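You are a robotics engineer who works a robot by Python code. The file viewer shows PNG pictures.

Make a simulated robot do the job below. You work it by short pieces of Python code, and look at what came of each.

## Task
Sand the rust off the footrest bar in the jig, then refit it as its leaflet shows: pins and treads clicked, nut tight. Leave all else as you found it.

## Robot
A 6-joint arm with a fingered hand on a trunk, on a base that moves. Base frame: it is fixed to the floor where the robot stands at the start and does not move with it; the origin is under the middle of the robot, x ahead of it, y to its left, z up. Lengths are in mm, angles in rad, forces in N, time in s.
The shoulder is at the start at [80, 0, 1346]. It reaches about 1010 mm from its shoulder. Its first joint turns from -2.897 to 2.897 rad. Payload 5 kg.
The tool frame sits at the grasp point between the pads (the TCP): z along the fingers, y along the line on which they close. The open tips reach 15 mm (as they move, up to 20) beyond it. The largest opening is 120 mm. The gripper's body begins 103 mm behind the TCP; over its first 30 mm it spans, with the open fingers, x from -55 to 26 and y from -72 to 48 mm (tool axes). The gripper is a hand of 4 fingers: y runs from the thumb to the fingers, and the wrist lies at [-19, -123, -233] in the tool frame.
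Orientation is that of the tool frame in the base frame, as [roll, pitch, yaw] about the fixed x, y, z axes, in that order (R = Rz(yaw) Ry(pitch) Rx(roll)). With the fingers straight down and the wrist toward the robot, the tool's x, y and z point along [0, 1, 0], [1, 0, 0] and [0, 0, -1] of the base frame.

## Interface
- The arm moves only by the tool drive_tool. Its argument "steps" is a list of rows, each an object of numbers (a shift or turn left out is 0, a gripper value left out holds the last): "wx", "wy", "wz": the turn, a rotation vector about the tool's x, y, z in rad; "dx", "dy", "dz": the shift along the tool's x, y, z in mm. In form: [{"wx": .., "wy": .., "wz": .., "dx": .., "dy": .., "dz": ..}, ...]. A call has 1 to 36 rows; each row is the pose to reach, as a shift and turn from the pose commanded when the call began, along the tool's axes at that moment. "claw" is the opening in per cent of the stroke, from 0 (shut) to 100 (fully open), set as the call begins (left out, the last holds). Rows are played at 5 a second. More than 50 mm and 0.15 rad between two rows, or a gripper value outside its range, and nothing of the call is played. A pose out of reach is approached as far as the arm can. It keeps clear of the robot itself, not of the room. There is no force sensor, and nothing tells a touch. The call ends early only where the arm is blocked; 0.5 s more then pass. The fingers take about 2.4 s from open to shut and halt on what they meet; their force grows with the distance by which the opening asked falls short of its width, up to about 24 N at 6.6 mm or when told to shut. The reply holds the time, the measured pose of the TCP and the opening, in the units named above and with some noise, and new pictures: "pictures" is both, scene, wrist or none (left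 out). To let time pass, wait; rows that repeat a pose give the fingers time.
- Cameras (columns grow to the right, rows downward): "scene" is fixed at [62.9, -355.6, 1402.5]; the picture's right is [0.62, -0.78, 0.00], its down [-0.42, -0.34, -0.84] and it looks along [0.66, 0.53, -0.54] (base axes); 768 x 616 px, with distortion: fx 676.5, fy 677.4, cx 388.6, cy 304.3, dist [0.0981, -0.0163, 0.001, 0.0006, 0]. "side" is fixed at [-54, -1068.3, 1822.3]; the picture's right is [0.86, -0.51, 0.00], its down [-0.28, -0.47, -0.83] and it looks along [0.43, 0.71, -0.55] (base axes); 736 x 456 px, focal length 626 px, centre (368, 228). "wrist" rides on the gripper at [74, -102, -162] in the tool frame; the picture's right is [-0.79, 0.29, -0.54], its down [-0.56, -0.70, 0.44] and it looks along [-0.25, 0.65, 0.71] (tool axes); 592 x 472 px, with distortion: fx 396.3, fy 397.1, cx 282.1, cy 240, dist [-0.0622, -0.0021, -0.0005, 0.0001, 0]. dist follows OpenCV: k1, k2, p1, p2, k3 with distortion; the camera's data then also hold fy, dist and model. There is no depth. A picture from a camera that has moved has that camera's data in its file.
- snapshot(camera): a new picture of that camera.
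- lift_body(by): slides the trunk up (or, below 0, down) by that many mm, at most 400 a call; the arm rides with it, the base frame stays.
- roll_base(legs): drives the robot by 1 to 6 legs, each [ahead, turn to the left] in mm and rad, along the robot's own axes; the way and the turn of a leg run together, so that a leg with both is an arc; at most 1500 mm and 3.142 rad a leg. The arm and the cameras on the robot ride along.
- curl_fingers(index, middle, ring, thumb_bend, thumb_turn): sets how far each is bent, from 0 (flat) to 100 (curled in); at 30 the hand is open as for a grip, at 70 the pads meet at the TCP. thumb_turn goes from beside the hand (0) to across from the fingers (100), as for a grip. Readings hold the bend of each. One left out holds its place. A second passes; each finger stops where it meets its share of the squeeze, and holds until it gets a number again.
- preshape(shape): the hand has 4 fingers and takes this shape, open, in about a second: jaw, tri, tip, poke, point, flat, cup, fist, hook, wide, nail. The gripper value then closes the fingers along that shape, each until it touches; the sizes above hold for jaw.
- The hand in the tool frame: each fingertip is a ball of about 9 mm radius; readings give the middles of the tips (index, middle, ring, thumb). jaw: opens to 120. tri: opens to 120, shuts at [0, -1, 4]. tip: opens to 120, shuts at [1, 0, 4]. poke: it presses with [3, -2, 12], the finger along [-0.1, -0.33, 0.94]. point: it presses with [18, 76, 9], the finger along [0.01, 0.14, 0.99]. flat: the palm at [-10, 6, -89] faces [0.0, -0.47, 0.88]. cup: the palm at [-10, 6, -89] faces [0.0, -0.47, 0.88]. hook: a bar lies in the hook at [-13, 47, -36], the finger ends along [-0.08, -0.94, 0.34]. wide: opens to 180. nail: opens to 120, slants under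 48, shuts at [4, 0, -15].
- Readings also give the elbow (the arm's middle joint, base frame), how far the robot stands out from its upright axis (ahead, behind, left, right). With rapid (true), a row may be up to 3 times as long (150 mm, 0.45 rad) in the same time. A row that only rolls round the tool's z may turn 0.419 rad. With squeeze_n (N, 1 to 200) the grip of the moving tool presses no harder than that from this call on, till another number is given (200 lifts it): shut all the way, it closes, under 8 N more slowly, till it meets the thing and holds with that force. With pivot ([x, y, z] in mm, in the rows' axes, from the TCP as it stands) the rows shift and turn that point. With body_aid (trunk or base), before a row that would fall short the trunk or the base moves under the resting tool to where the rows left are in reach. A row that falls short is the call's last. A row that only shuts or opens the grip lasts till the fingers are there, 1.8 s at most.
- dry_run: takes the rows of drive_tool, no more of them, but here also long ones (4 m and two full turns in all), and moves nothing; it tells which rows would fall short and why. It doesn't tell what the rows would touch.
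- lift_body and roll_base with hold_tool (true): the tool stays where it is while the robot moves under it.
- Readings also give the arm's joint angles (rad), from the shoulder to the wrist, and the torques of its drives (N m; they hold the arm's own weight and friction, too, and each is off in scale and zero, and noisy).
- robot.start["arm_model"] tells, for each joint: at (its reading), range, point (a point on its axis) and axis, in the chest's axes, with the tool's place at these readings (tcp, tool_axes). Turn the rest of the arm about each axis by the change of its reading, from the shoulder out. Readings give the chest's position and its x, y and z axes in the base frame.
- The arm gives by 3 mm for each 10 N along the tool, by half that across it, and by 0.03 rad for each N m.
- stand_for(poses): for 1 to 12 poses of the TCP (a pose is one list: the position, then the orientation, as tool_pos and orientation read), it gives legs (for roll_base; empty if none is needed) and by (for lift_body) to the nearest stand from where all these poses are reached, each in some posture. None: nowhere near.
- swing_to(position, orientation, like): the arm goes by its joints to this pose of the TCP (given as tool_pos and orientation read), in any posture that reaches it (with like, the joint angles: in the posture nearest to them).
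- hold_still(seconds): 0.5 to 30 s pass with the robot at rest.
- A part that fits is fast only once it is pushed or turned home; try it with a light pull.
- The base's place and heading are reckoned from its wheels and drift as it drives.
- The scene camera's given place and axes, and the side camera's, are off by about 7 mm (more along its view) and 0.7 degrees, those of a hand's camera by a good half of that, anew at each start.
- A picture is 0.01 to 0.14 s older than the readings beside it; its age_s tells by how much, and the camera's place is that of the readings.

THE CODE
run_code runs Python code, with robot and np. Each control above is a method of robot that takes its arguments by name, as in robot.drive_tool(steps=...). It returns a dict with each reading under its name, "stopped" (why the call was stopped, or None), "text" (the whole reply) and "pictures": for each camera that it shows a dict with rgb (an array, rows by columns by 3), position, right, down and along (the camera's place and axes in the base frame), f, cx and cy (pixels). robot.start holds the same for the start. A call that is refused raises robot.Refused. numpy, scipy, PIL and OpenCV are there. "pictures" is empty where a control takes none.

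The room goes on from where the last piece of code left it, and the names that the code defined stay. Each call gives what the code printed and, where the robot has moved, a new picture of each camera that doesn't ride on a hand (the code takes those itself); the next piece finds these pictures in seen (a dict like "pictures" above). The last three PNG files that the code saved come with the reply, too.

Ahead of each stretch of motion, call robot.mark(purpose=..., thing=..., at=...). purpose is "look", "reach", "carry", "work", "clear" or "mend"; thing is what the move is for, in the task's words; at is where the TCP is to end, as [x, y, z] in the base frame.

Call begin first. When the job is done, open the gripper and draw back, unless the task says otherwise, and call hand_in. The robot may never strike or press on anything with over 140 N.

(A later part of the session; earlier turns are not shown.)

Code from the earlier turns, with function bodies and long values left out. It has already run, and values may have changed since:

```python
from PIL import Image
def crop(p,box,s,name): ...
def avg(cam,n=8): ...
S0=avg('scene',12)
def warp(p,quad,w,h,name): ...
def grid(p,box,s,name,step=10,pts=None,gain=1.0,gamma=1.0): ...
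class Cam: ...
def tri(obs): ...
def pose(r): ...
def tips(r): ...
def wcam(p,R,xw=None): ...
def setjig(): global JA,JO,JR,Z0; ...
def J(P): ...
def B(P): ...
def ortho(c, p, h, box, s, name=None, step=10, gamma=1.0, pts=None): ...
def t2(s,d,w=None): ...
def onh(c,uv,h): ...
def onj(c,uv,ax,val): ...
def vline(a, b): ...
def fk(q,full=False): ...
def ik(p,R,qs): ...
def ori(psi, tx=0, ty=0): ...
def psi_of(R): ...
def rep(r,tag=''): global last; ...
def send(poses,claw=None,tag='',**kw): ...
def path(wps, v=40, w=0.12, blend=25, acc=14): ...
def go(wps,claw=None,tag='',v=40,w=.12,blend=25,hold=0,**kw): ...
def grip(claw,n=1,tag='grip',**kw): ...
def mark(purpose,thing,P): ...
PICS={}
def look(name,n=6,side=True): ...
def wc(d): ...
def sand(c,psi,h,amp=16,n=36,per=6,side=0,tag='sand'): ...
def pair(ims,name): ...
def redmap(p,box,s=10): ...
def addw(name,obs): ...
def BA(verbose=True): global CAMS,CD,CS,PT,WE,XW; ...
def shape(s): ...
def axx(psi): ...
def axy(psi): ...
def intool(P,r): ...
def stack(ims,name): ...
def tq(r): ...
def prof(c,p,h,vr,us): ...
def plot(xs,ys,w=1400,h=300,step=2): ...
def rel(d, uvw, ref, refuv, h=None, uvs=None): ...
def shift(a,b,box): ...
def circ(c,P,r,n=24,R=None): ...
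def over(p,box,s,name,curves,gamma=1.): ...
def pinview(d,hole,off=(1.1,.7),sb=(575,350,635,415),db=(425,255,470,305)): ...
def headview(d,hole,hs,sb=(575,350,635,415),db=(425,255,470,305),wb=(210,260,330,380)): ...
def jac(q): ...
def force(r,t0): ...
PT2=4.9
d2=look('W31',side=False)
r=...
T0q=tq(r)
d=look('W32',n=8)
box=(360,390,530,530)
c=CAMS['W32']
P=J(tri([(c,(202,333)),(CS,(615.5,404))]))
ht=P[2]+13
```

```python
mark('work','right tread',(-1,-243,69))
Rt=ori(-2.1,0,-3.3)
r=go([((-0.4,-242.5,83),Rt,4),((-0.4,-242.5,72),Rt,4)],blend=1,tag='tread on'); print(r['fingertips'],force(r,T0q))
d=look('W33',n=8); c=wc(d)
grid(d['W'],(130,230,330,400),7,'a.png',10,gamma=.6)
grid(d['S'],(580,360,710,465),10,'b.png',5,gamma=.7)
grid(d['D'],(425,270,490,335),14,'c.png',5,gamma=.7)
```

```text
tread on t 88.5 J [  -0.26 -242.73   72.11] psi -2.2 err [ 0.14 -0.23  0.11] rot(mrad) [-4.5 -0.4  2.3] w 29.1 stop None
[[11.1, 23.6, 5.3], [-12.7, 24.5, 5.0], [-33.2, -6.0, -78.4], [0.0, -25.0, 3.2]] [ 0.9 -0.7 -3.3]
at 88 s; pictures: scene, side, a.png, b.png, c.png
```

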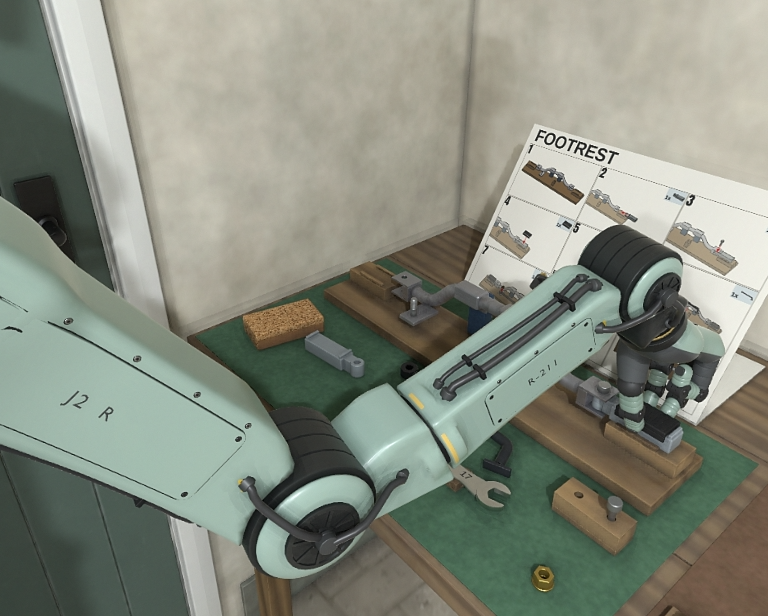

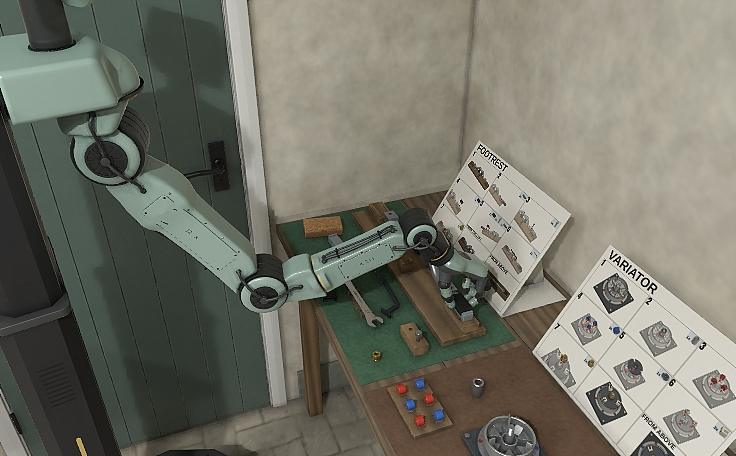

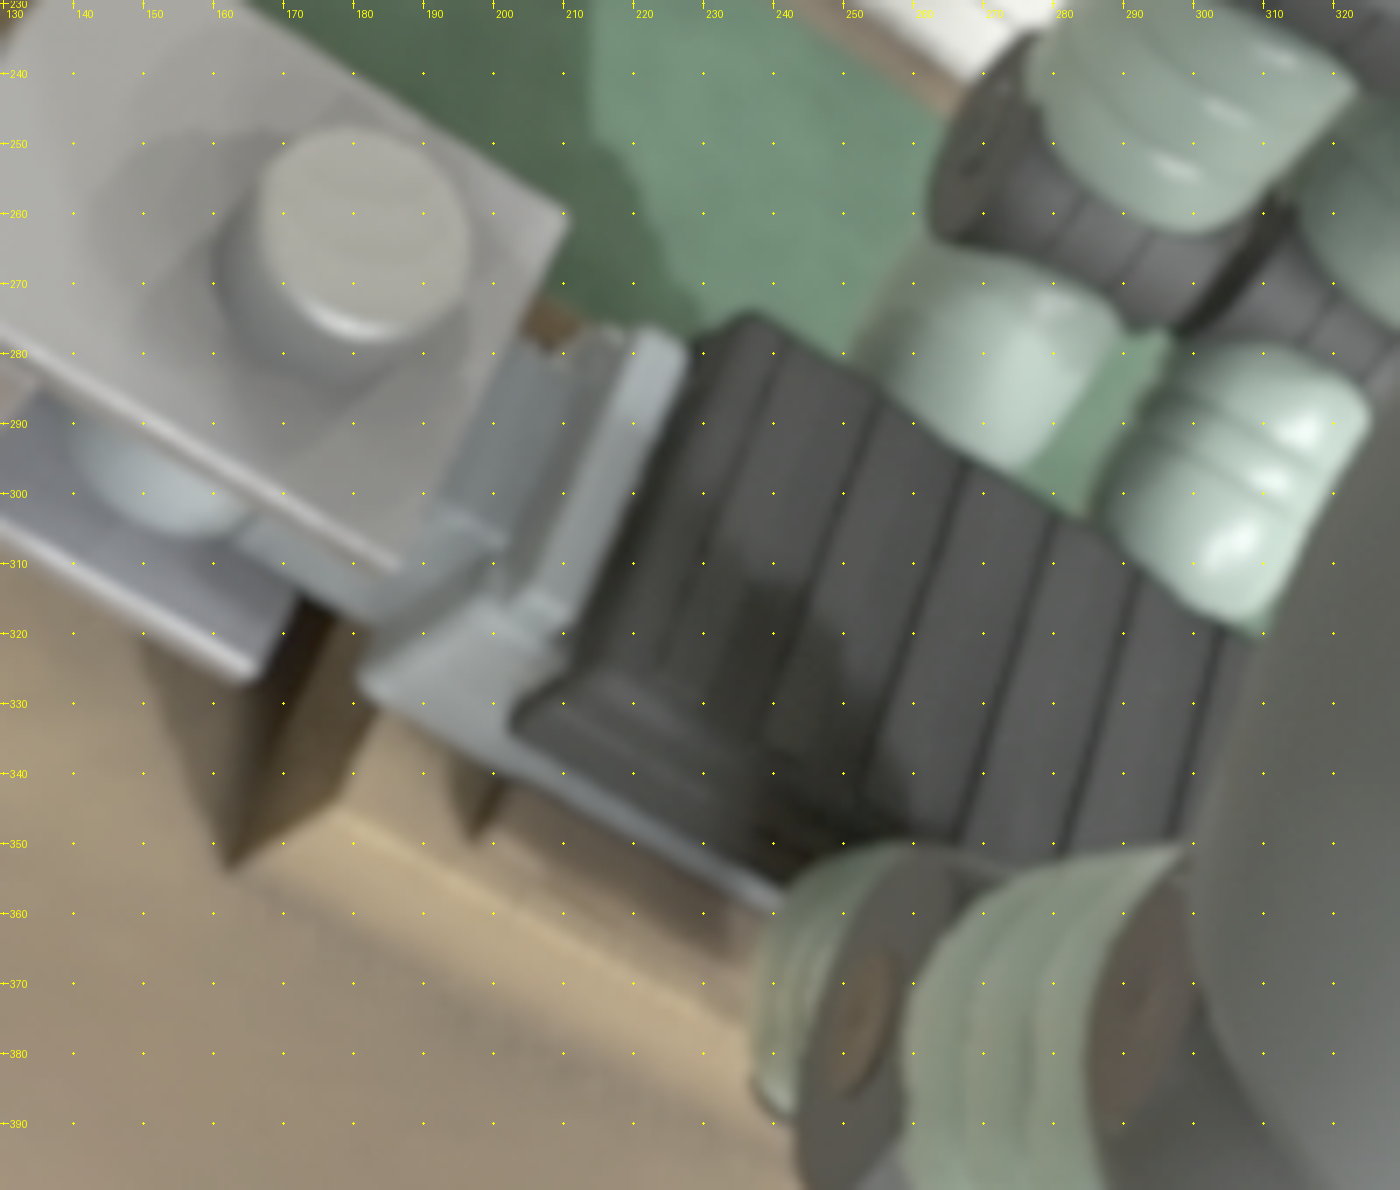

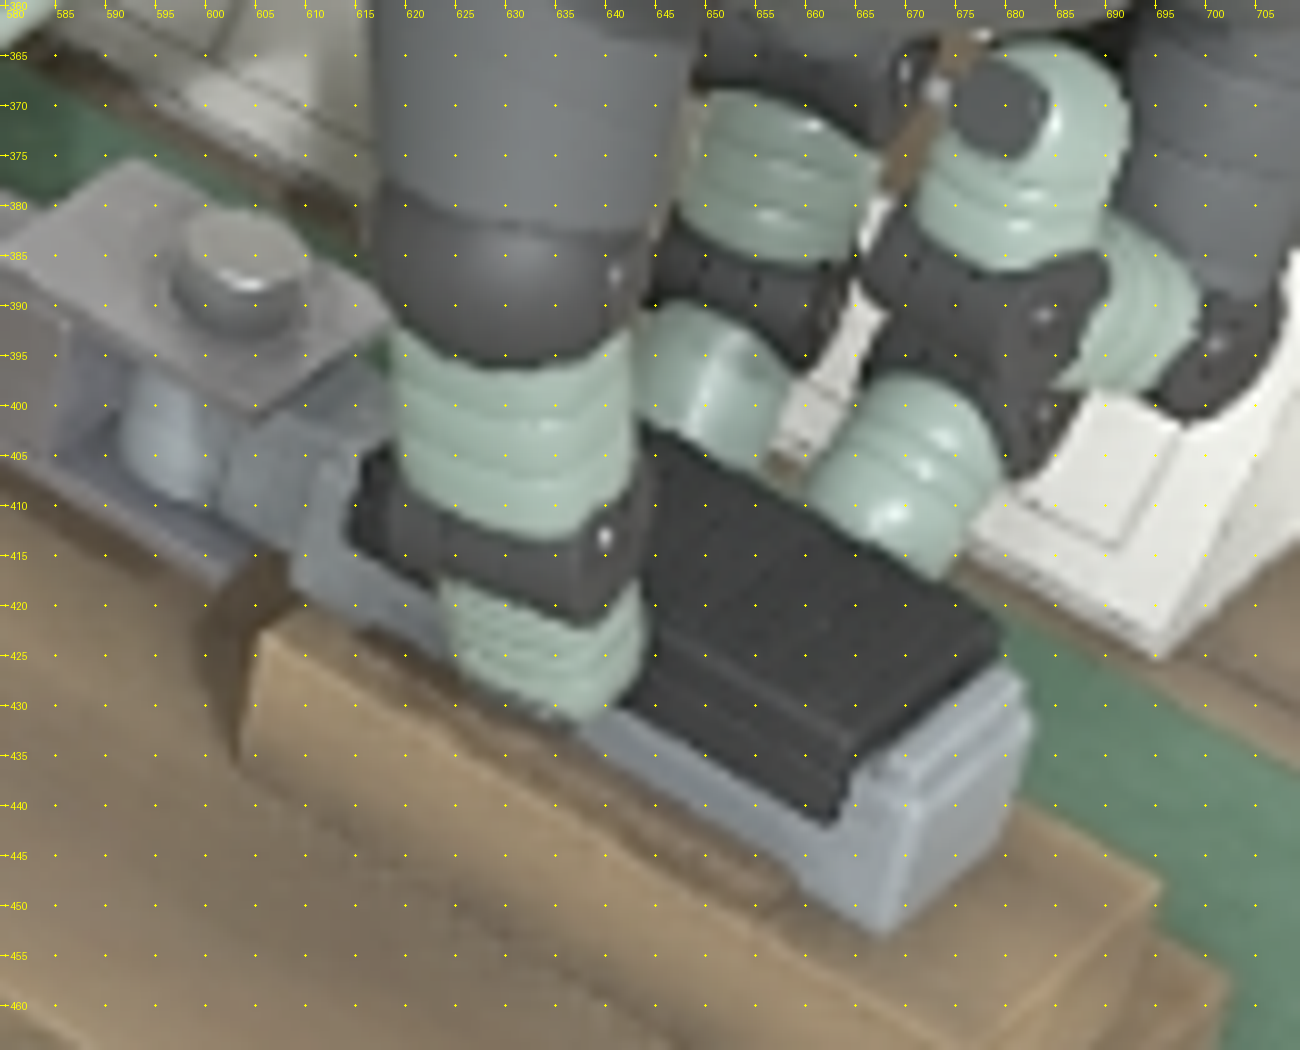

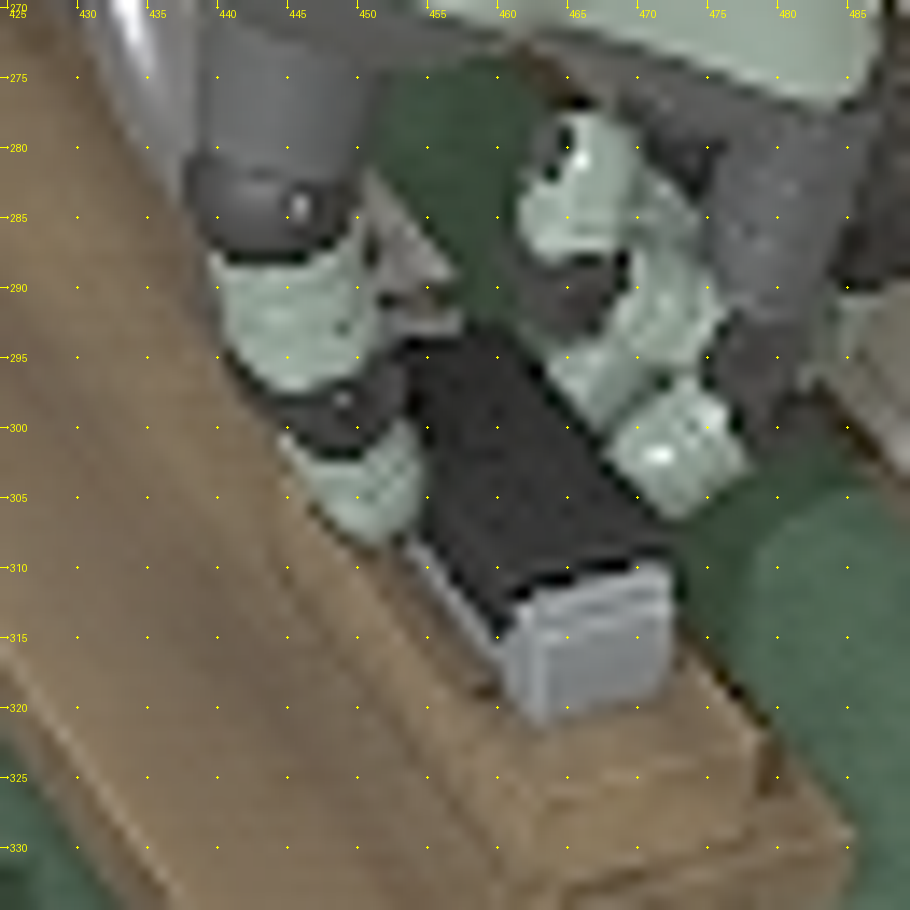

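```python
r=go([((-0.6,-242.5,63.5),Rt,4)],tag='tread push'); print(r['fingertips'],force(r,T0q))
d=look('W34',n=8,side=False); c=wc(d)
grid(d['W'],(130,230,330,400),7,'a.png',10,gamma=.6)
grid(d['S'],(580,360,710,465),10,'b.png',5,gamma=.7)
```

```text
tread push t 89.3 J [   0.48 -244.73   71.91] psi -2.3 err [ 1.08 -2.23  8.41] rot(mrad) [-12.3   1.6   4.3] w 28.1 stop None
[[11.1, 23.6, 5.3], [-11.2, 23.5, 3.8], [-32.3, -5.5, -78.6], [-0.2, -25.0, 3.5]] [ -0.   -1.2 -14.1]
at 89 s; pictures: scene, side, a.png, b.png
```

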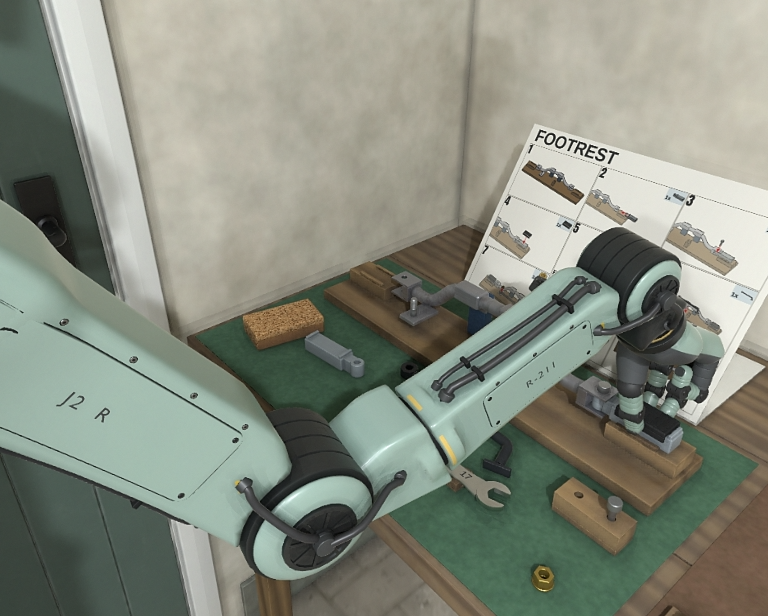

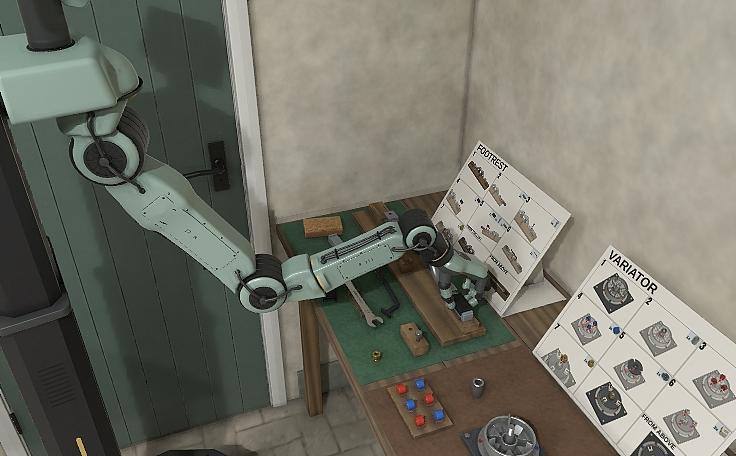

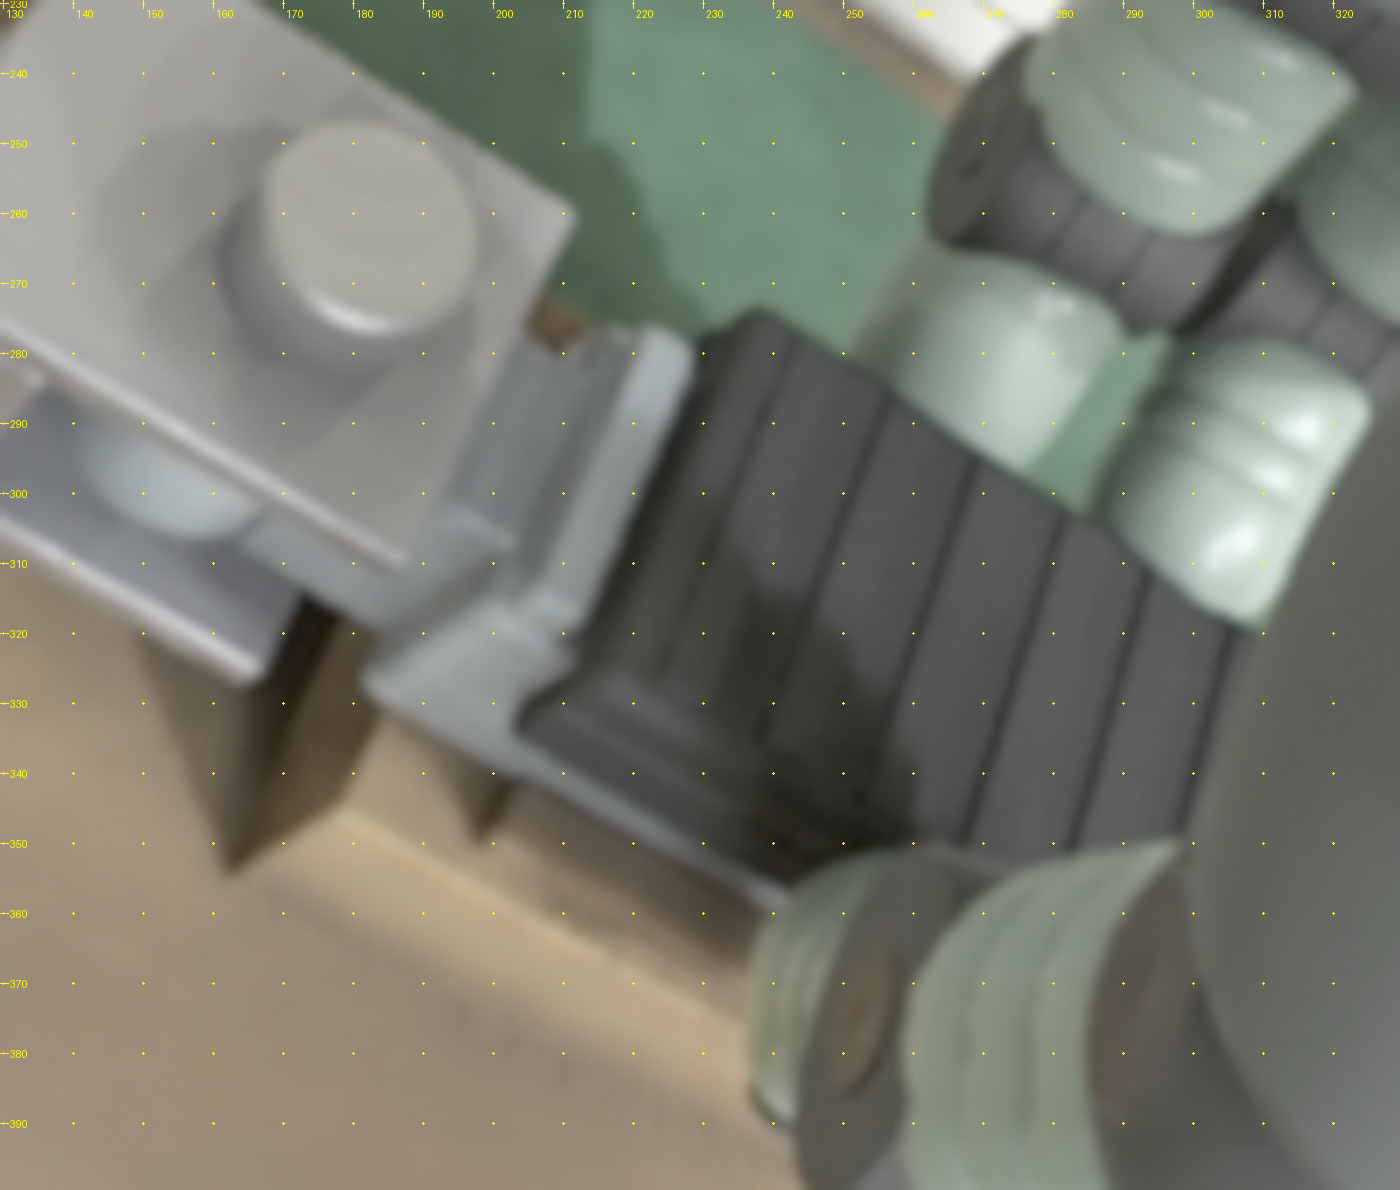

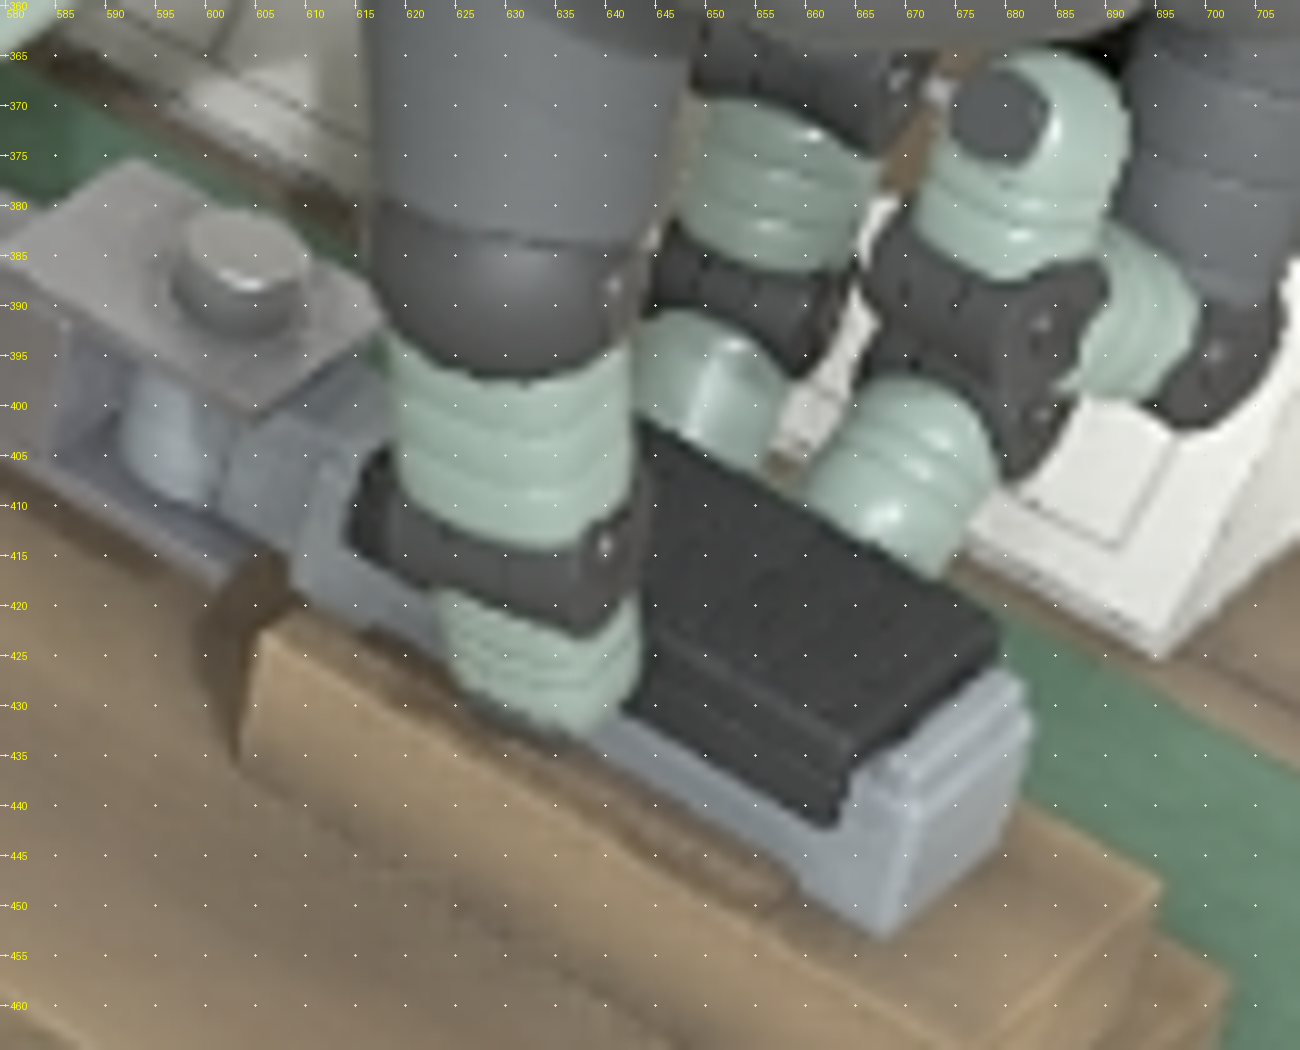

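```python
addw('W34',{'cR2':(212.3,259.7),'cR3':(187.8,309.8),'bRFL':(177.3,345)})
BA(False); c=CAMS['W34']
P=J(tri([(c,(202.7,333)),(CS,(613.7,413.5))])); print('leg corner',P)
print('rear leg corner by u',onj(CS,(662.8,442.7),0,P[0]),onj(CS,(662.8,442.7),0,-17.7),'top near rear',onj(CS,(664.3,433.5),0,-17.2),'top far rear',onj(CS,(679.7,422.3),0,15))
# on the mat
print('mat: leg',onh(CS,(441.3,545.5),-.5)); q=onh(CS,(441.3,545.5),-.5)
print(' top',onj(CS,(441.8,536.7),0,q[0]+.5),' under plate',onj(CS,(443.2,539.5),1,q[1]), onj(CS,(456.3,527),1,q[1]+2.2),'far leg',onh(CS,(459.3,528.7),-.5))
grid(PICS['W28']['W'],(50,190,150,275),12,'a.png',5,gamma=.55)
grid(d['S'],(650,412,690,458),24,'b.png',5,gamma=.6)
```

```text
cost 45.114759685436354
[[ -2.82   2.38 -11.02  -0.01   0.19  -0.6 ]
 [  2.94   2.26  -2.24   0.15   0.35   0.11]
 [  2.25  -1.68   0.38   0.03   0.19   0.73]]
leg corner [ -17.49 -212.77   56.84]
rear leg corner by u [ -17.49 -275.27   55.98] [ -17.7  -275.35   56.16] top near rear [ -17.2  -273.91   68.84] top far rear [  15.   -274.92   67.42]
mat: leg [-274.81 -180.76   -0.5 ]
 top [-274.31 -180.14   12.34]  under plate [-272.46 -180.76    7.04] [-249.96 -178.56    6.59] far leg [-244.52 -178.49   -0.5 ]
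at 89 s; pictures: a.png, b.png
```

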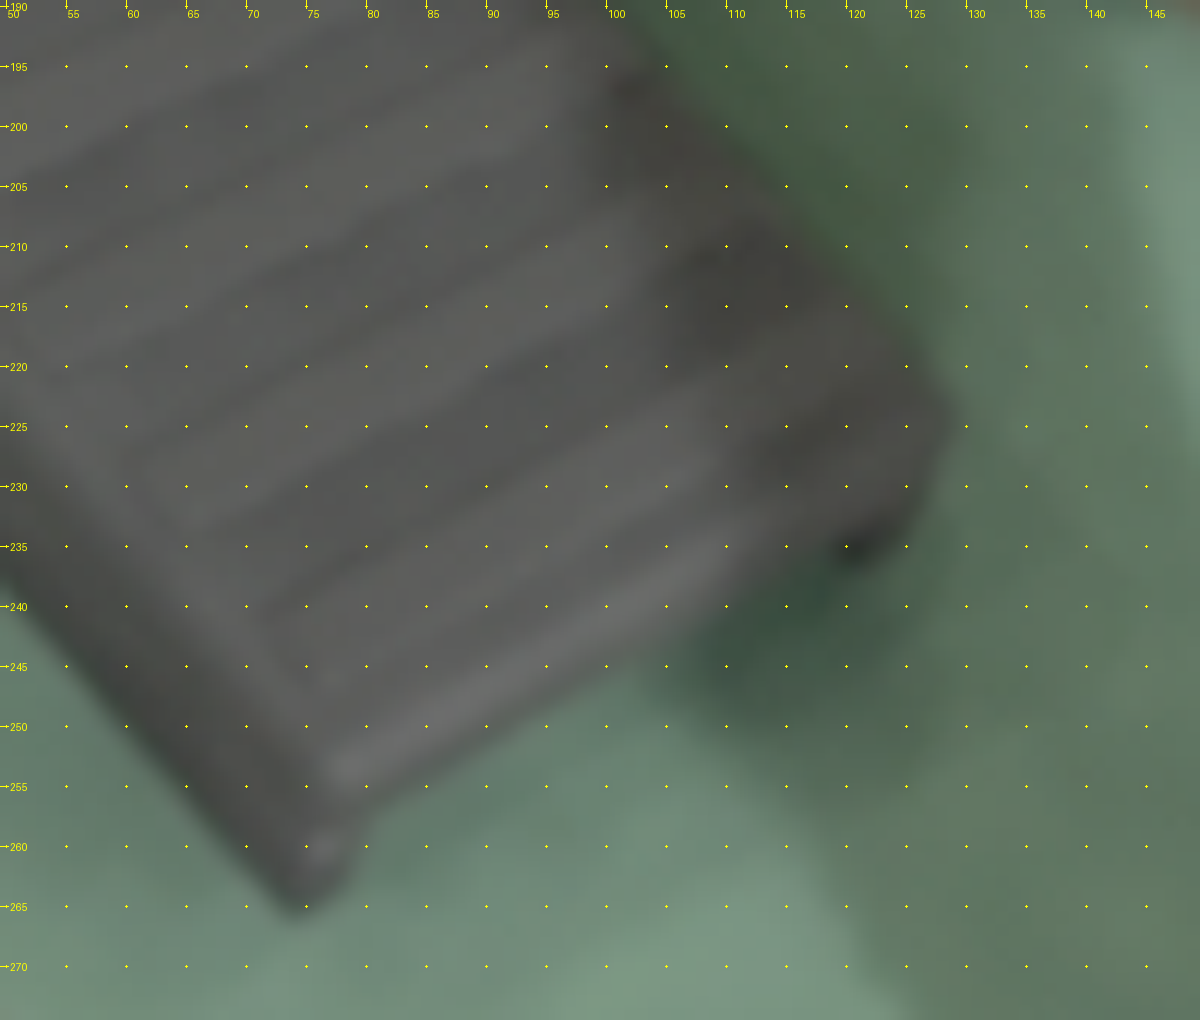

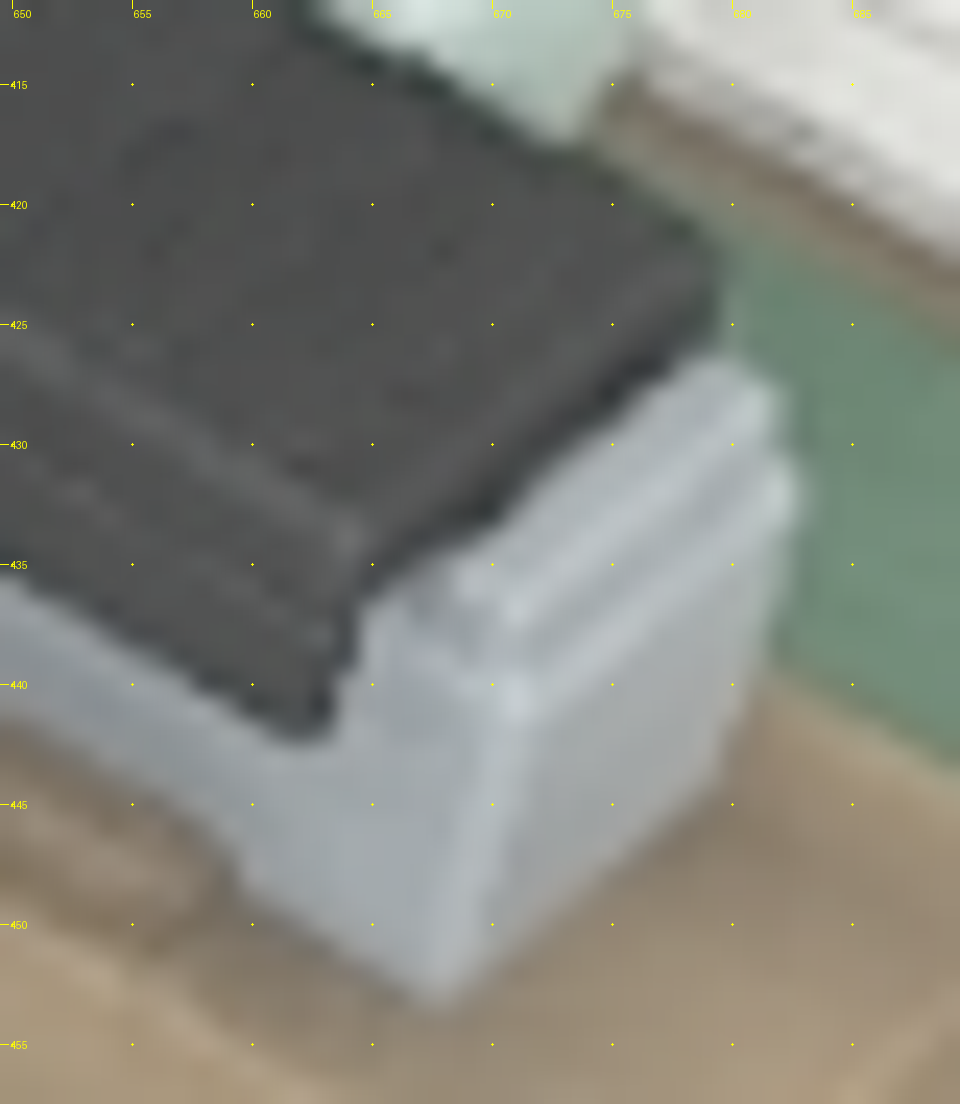

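```python
r=go([((-0.6,-242.5,72.5),Rt,5)],tag='unload')
r=grip(36,1)
r=go([((-0.8,-242.5,93),ori(0),12)],tag='rise')
d=look('W35',n=8,side=False)
r=grip(0,1,squeeze_n=20); T0q=tq(r)
r=go([((-1.2,-242.7,85),ori(0),6),((-1.8,-242.7,74),ori(0),4)],blend=1,tag='press tread'); print(r['fingertips'],force(r,T0q))
d2=look('W36',n=8,side=False)
r=go([((-3.2,-242.7,63),ori(0),4)],tag='press tread'); print(r['fingertips'],force(r,T0q))
d3=look('W37',n=8,side=False)
for x in(d,d2,d3): print(shift(PICS['W34']['S'],x['S'],(655,424,666,445)),shift(PICS['W34']['S'],x['S'],(665,438,684,455)))
pair([Image.fromarray(np.clip(255*(x['S']['rgb']/255.)**.6,0,255).astype(np.uint8)).crop((650,412,690,458)).resize((520,598),Image.BICUBIC) for x in (d,d2,d3)],'a.png')
```

```text
unload t 90.0 J [  -0.87 -243.34   73.31] psi -2.3 err [-0.27 -0.84  0.81] rot(mrad) [-6.3  0.6  4.3] w 28.3 stop None
grip t 91.5 J [  -1.59 -243.26   71.51] psi -2.2 err [-0.99 -0.76 -0.99] rot(mrad) [-1.5 -1.4  2.3] w 43.3 stop None
 tips [[11.3, 30.6, 4.5], [-10.9, 30.9, 4.8], [-32.7, -8.0, -67.3], [0.5, -31.4, 3.9]] bend [56.0, 56.0, 96.0, 56.0, 100.0]
rise t 92.6 J [  -0.89 -241.42   91.91] psi -0.1 err [-0.09  1.08 -1.09] rot(mrad) [-0.6  1.   2. ] w 43.2 stop None
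grip t 94.7 J [  -0.96 -241.63   92.11] psi -0.1 err [-0.16  0.87 -0.89] rot(mrad) [-0.6  1.   2. ] w 0.2 stop None
 tips [[11.8, 5.8, 5.4], [-11.4, 6.2, 4.8], [-33.1, -8.9, -65.2], [-0.5, -7.9, 3.8]] bend [70.0, 70.0, 95.0, 70.0, 100.0]
press tread t 96.1 J [  -0.05 -242.19   84.91] psi -0.0 err [ 1.75  0.51 10.91] rot(mrad) [-15.6   4.    0. ] w 0.2 stop None
[[12.6, 3.4, 3.8], [-12.7, 6.7, 2.5], [-32.6, -5.2, -76.5], [-0.9, -2.5, 1.7]] [  0.1  -1.2 -19.7]
press tread t 96.9 J [  -0.25 -242.22   84.81] psi -0.2 err [ 2.95  0.48 21.81] rot(mrad) [-26.6   4.9   4. ] w 0.2 stop None
[[12.6, 3.4, 3.8], [-12.7, 6.7, 2.5], [-32.6, -5.2, -76.5], [-0.9, -2.5, 1.7]] [  2.3  -1.8 -37.5]
(array([0., 0.]), 0.9955095052719116) (array([0., 0.]), 0.9858893156051636)
(array([0., 0.]), 0.9943094849586487) (array([0., 0.]), 0.9856309294700623)
(array([0., 0.]), 0.9954301118850708) (array([0., 0.]), 0.9866818785667419)
at 97 s; pictures: scene, side, a.png
```

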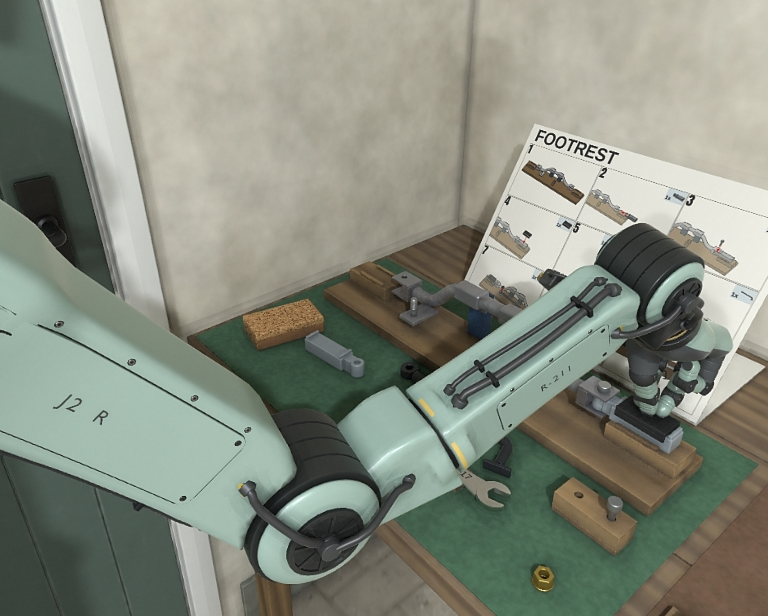

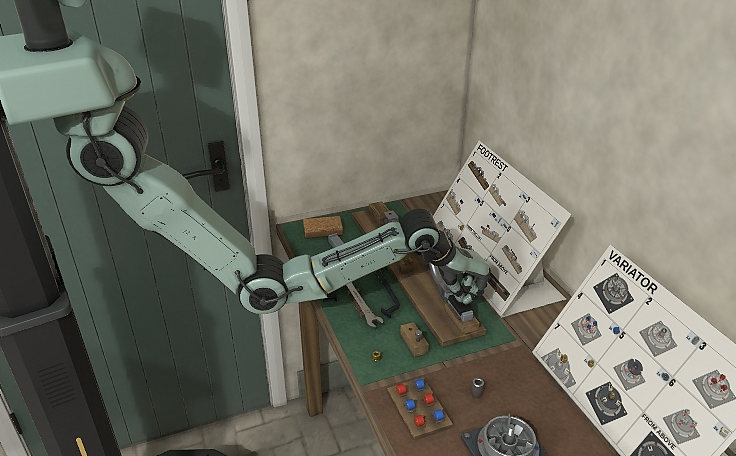

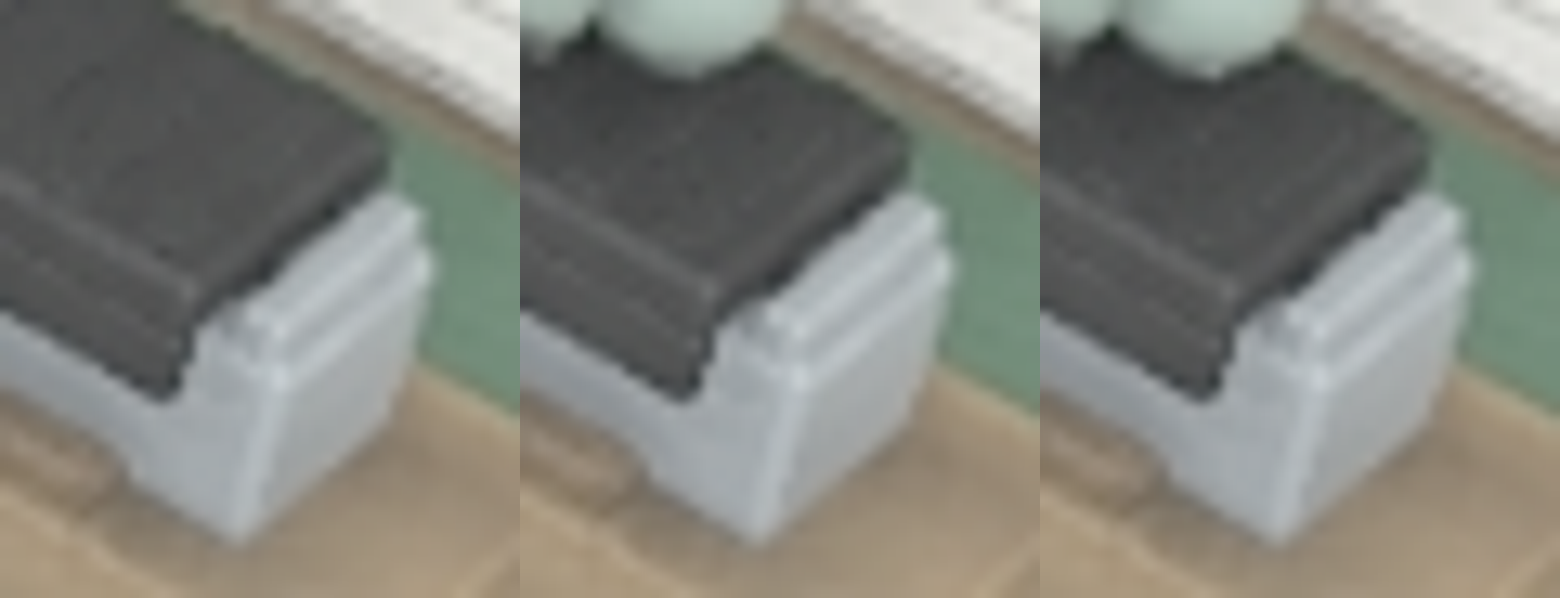

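```python
r=go([((-0.6,-242.7,88),ori(0),10)],tag='unload')
r=grip(36,1); T0q=tq(r)
r=go([((-0.4,-242.7,71),ori(0),8)],tag='down')
r=grip(0,1,squeeze_n=14); T0q=tq(r)
d0=look('W38',n=8,side=False)
r=go([((-0.4,-242.7,75.5),ori(0),3)],tag='pull'); print(force(r,T0q))
d=look('W39',n=8,side=False)
for x in(d0,d): print(shift(PICS['W34']['S'],x['S'],(655,424,666,445)),shift(PICS['W34']['S'],x['S'],(665,438,684,455)))
pair([Image.fromarray(np.clip(255*(x['S']['rgb']/255.)**.6,0,255).astype(np.uint8)).crop((590,375,690,458)).resize((780,647),Image.BICUBIC) for x in (d0,d)],'a.png')
```

```text
unload t 98.0 J [  -1.45 -242.93   86.61] psi -0.1 err [-0.85 -0.23 -1.39] rot(mrad) [1.6 2.  2. ] w 0.2 stop None
grip t 99.1 J [  -0.5  -244.9    87.31] psi -0.1 err [ 0.1  -2.2  -0.69] rot(mrad) [1.6 2.  2. ] w 42.1 stop None
 tips [[11.1, 31.1, 5.2], [-11.7, 30.6, 4.6], [-32.6, -9.0, -64.9], [-0.1, -31.7, 4.0]] bend [55.0, 55.0, 95.0, 56.0, 100.0]
down t 100.0 J [  -0.21 -243.03   70.11] psi -0.1 err [ 0.19 -0.33 -0.89] rot(mrad) [2.6 2.  2. ] w 42.0 stop None
grip t 101.1 J [  -0.3  -243.14   69.91] psi -0.1 err [ 0.1  -0.44 -1.09] rot(mrad) [1.6 2.  2. ] w 31.7 stop None
 tips [[10.8, 23.5, 4.5], [-10.5, 24.2, 4.8], [-33.0, -7.8, -67.4], [-0.3, -24.9, 3.2]] bend [60.0, 60.0, 97.0, 59.0, 100.0]
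pull t 102.0 J [   0.87 -242.23   73.41] psi -0.1 err [ 1.27  0.47 -2.09] rot(mrad) [1.6 0.  2. ] w 29.5 stop None
[ 1.  -1.4  1.8]
(array([ 0.12, -0.38]), 0.9877891540527344) (array([ 0.12, -0.25]), 0.9735220074653625)
(array([ 0.38, -2.88]), 0.957850992679596) (array([ 0.62, -2.5 ]), 0.8623073697090149)
at 102 s; pictures: scene, side, a.png
```

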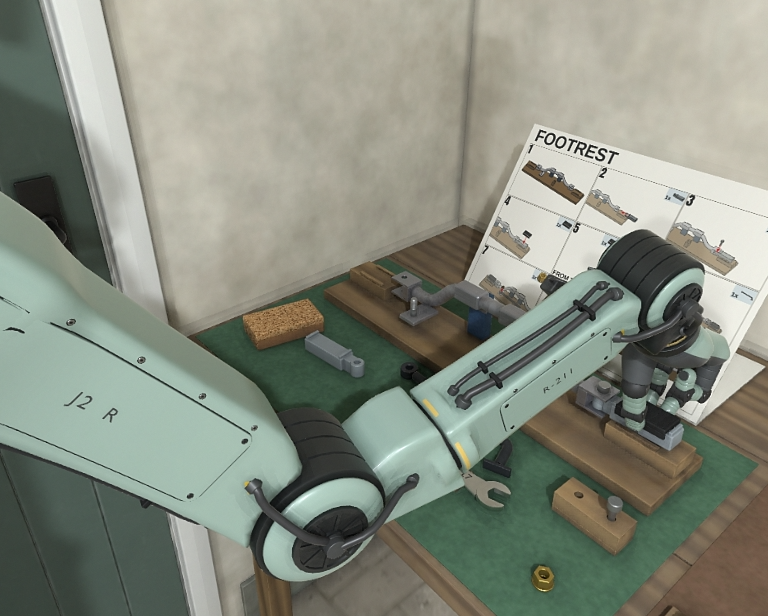

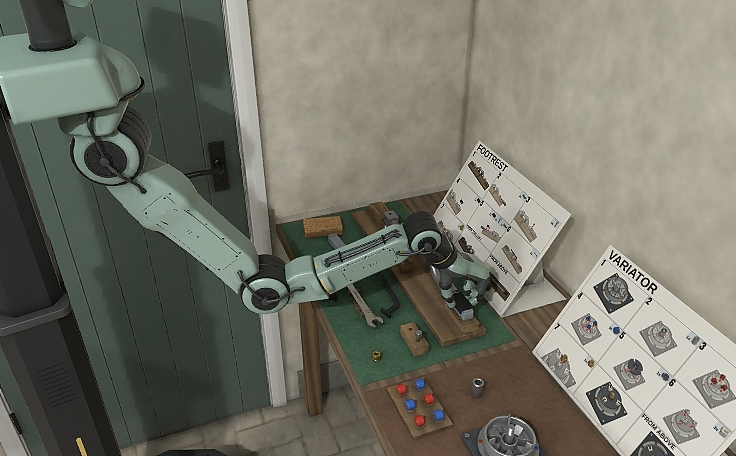

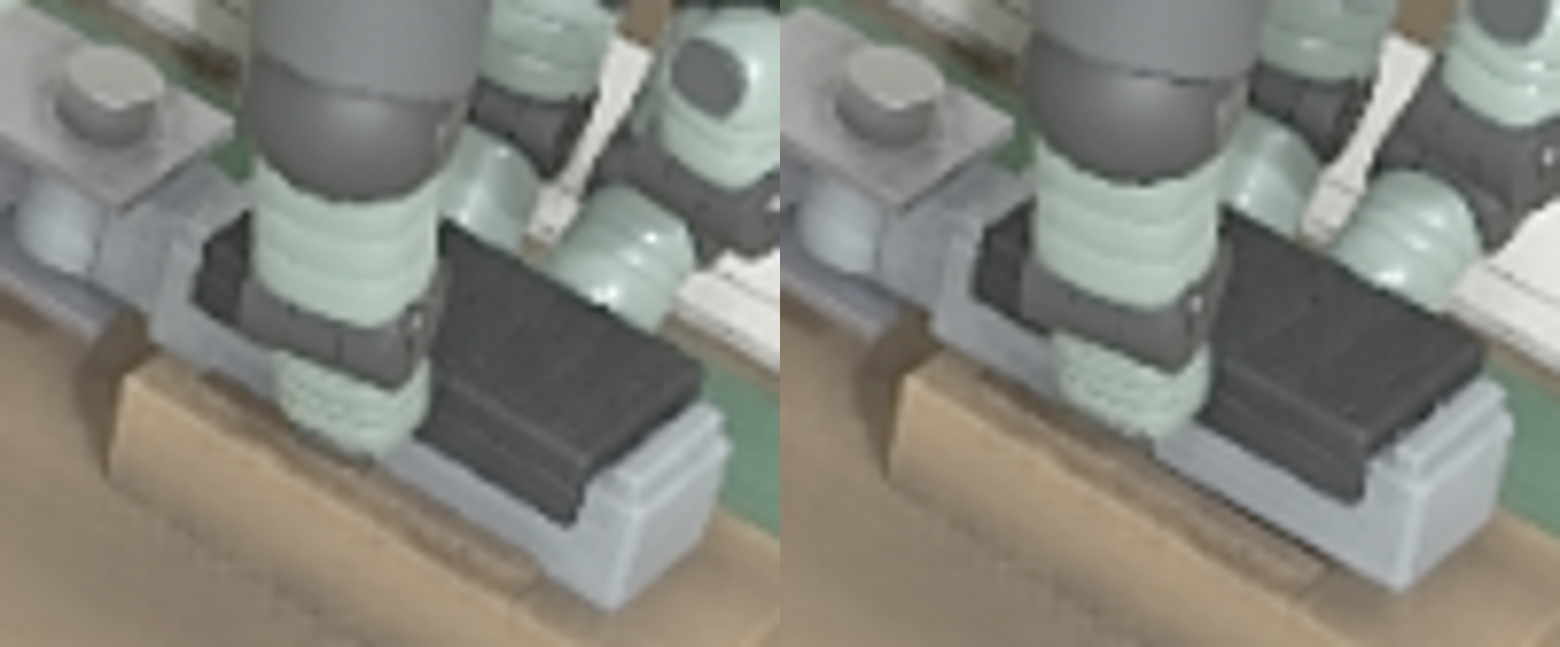

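```python
r=go([((-0.9,-242.7,62.5),ori(0),4)],tag='push back'); print(force(r,T0q))
r=go([((-0.6,-242.7,70),ori(0),5)],tag='unload')
mark('clear','right tread',(-0.6,-242.7,100))
r=grip(36,1)
d=look('W40',n=8,side=False)
print(shift(PICS['W34']['S'],d['S'],(655,424,666,445)),shift(PICS['W34']['S'],d['S'],(665,438,684,455)))
print(shift(S0,d['S'],(300,328,362,380)))
PA=J(PT['pegAh']); print(PA)
```

```text
push back t 103.0 J [  -0.23 -243.54   69.31] psi -0.2 err [ 0.67 -0.84  6.81] rot(mrad) [-6.6 -0.   3. ] w 30.2 stop None
[  2.9  -0.2 -12.7]
unload t 103.7 J [  -0.42 -244.18   69.41] psi -0.1 err [ 0.18 -1.48 -0.59] rot(mrad) [-1.6  1.   2. ] w 30.0 stop None
grip t 105.1 J [  -1.74 -242.98   69.81] psi -0.1 err [-1.14 -0.28 -0.19] rot(mrad) [0.4 1.  2. ] w 44.3 stop None
 tips [[11.5, 31.4, 4.9], [-11.7, 30.2, 4.4], [-33.2, -8.2, -67.9], [-0.1, -32.5, 2.9]] bend [55.0, 55.0, 96.0, 55.0, 100.0]
(array([0., 0.]), 0.9934825301170349) (array([ 0.  , -0.12]), 0.9796019792556763)
(array([ 2.5 , -1.38]), 0.6742412447929382)
[-165.8   101.91   22.38]
at 105 s; pictures: scene, side
```

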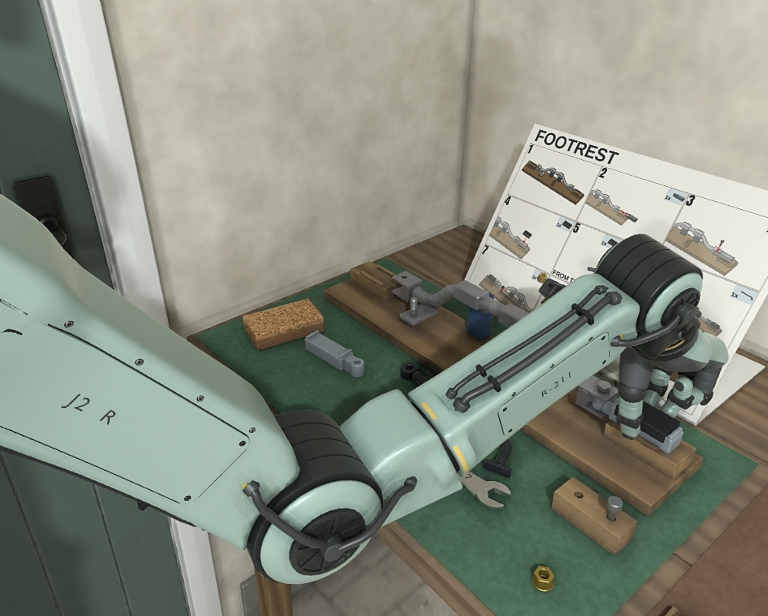

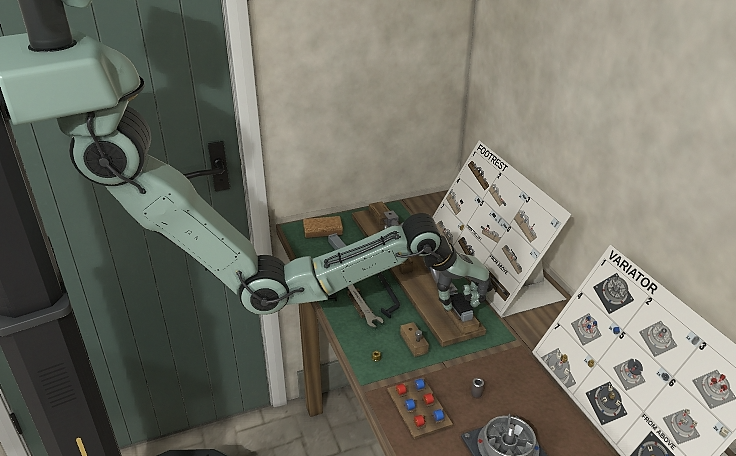

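```python
ortho(CS,d['S'],22.3,(-205,-135,70,215),9,'a.png',10,gamma=.8)
grid(d['S'],(295,322,370,385),16,'b.png',5)
```

```text
at 105 s; pictures: a.png, b.png
```

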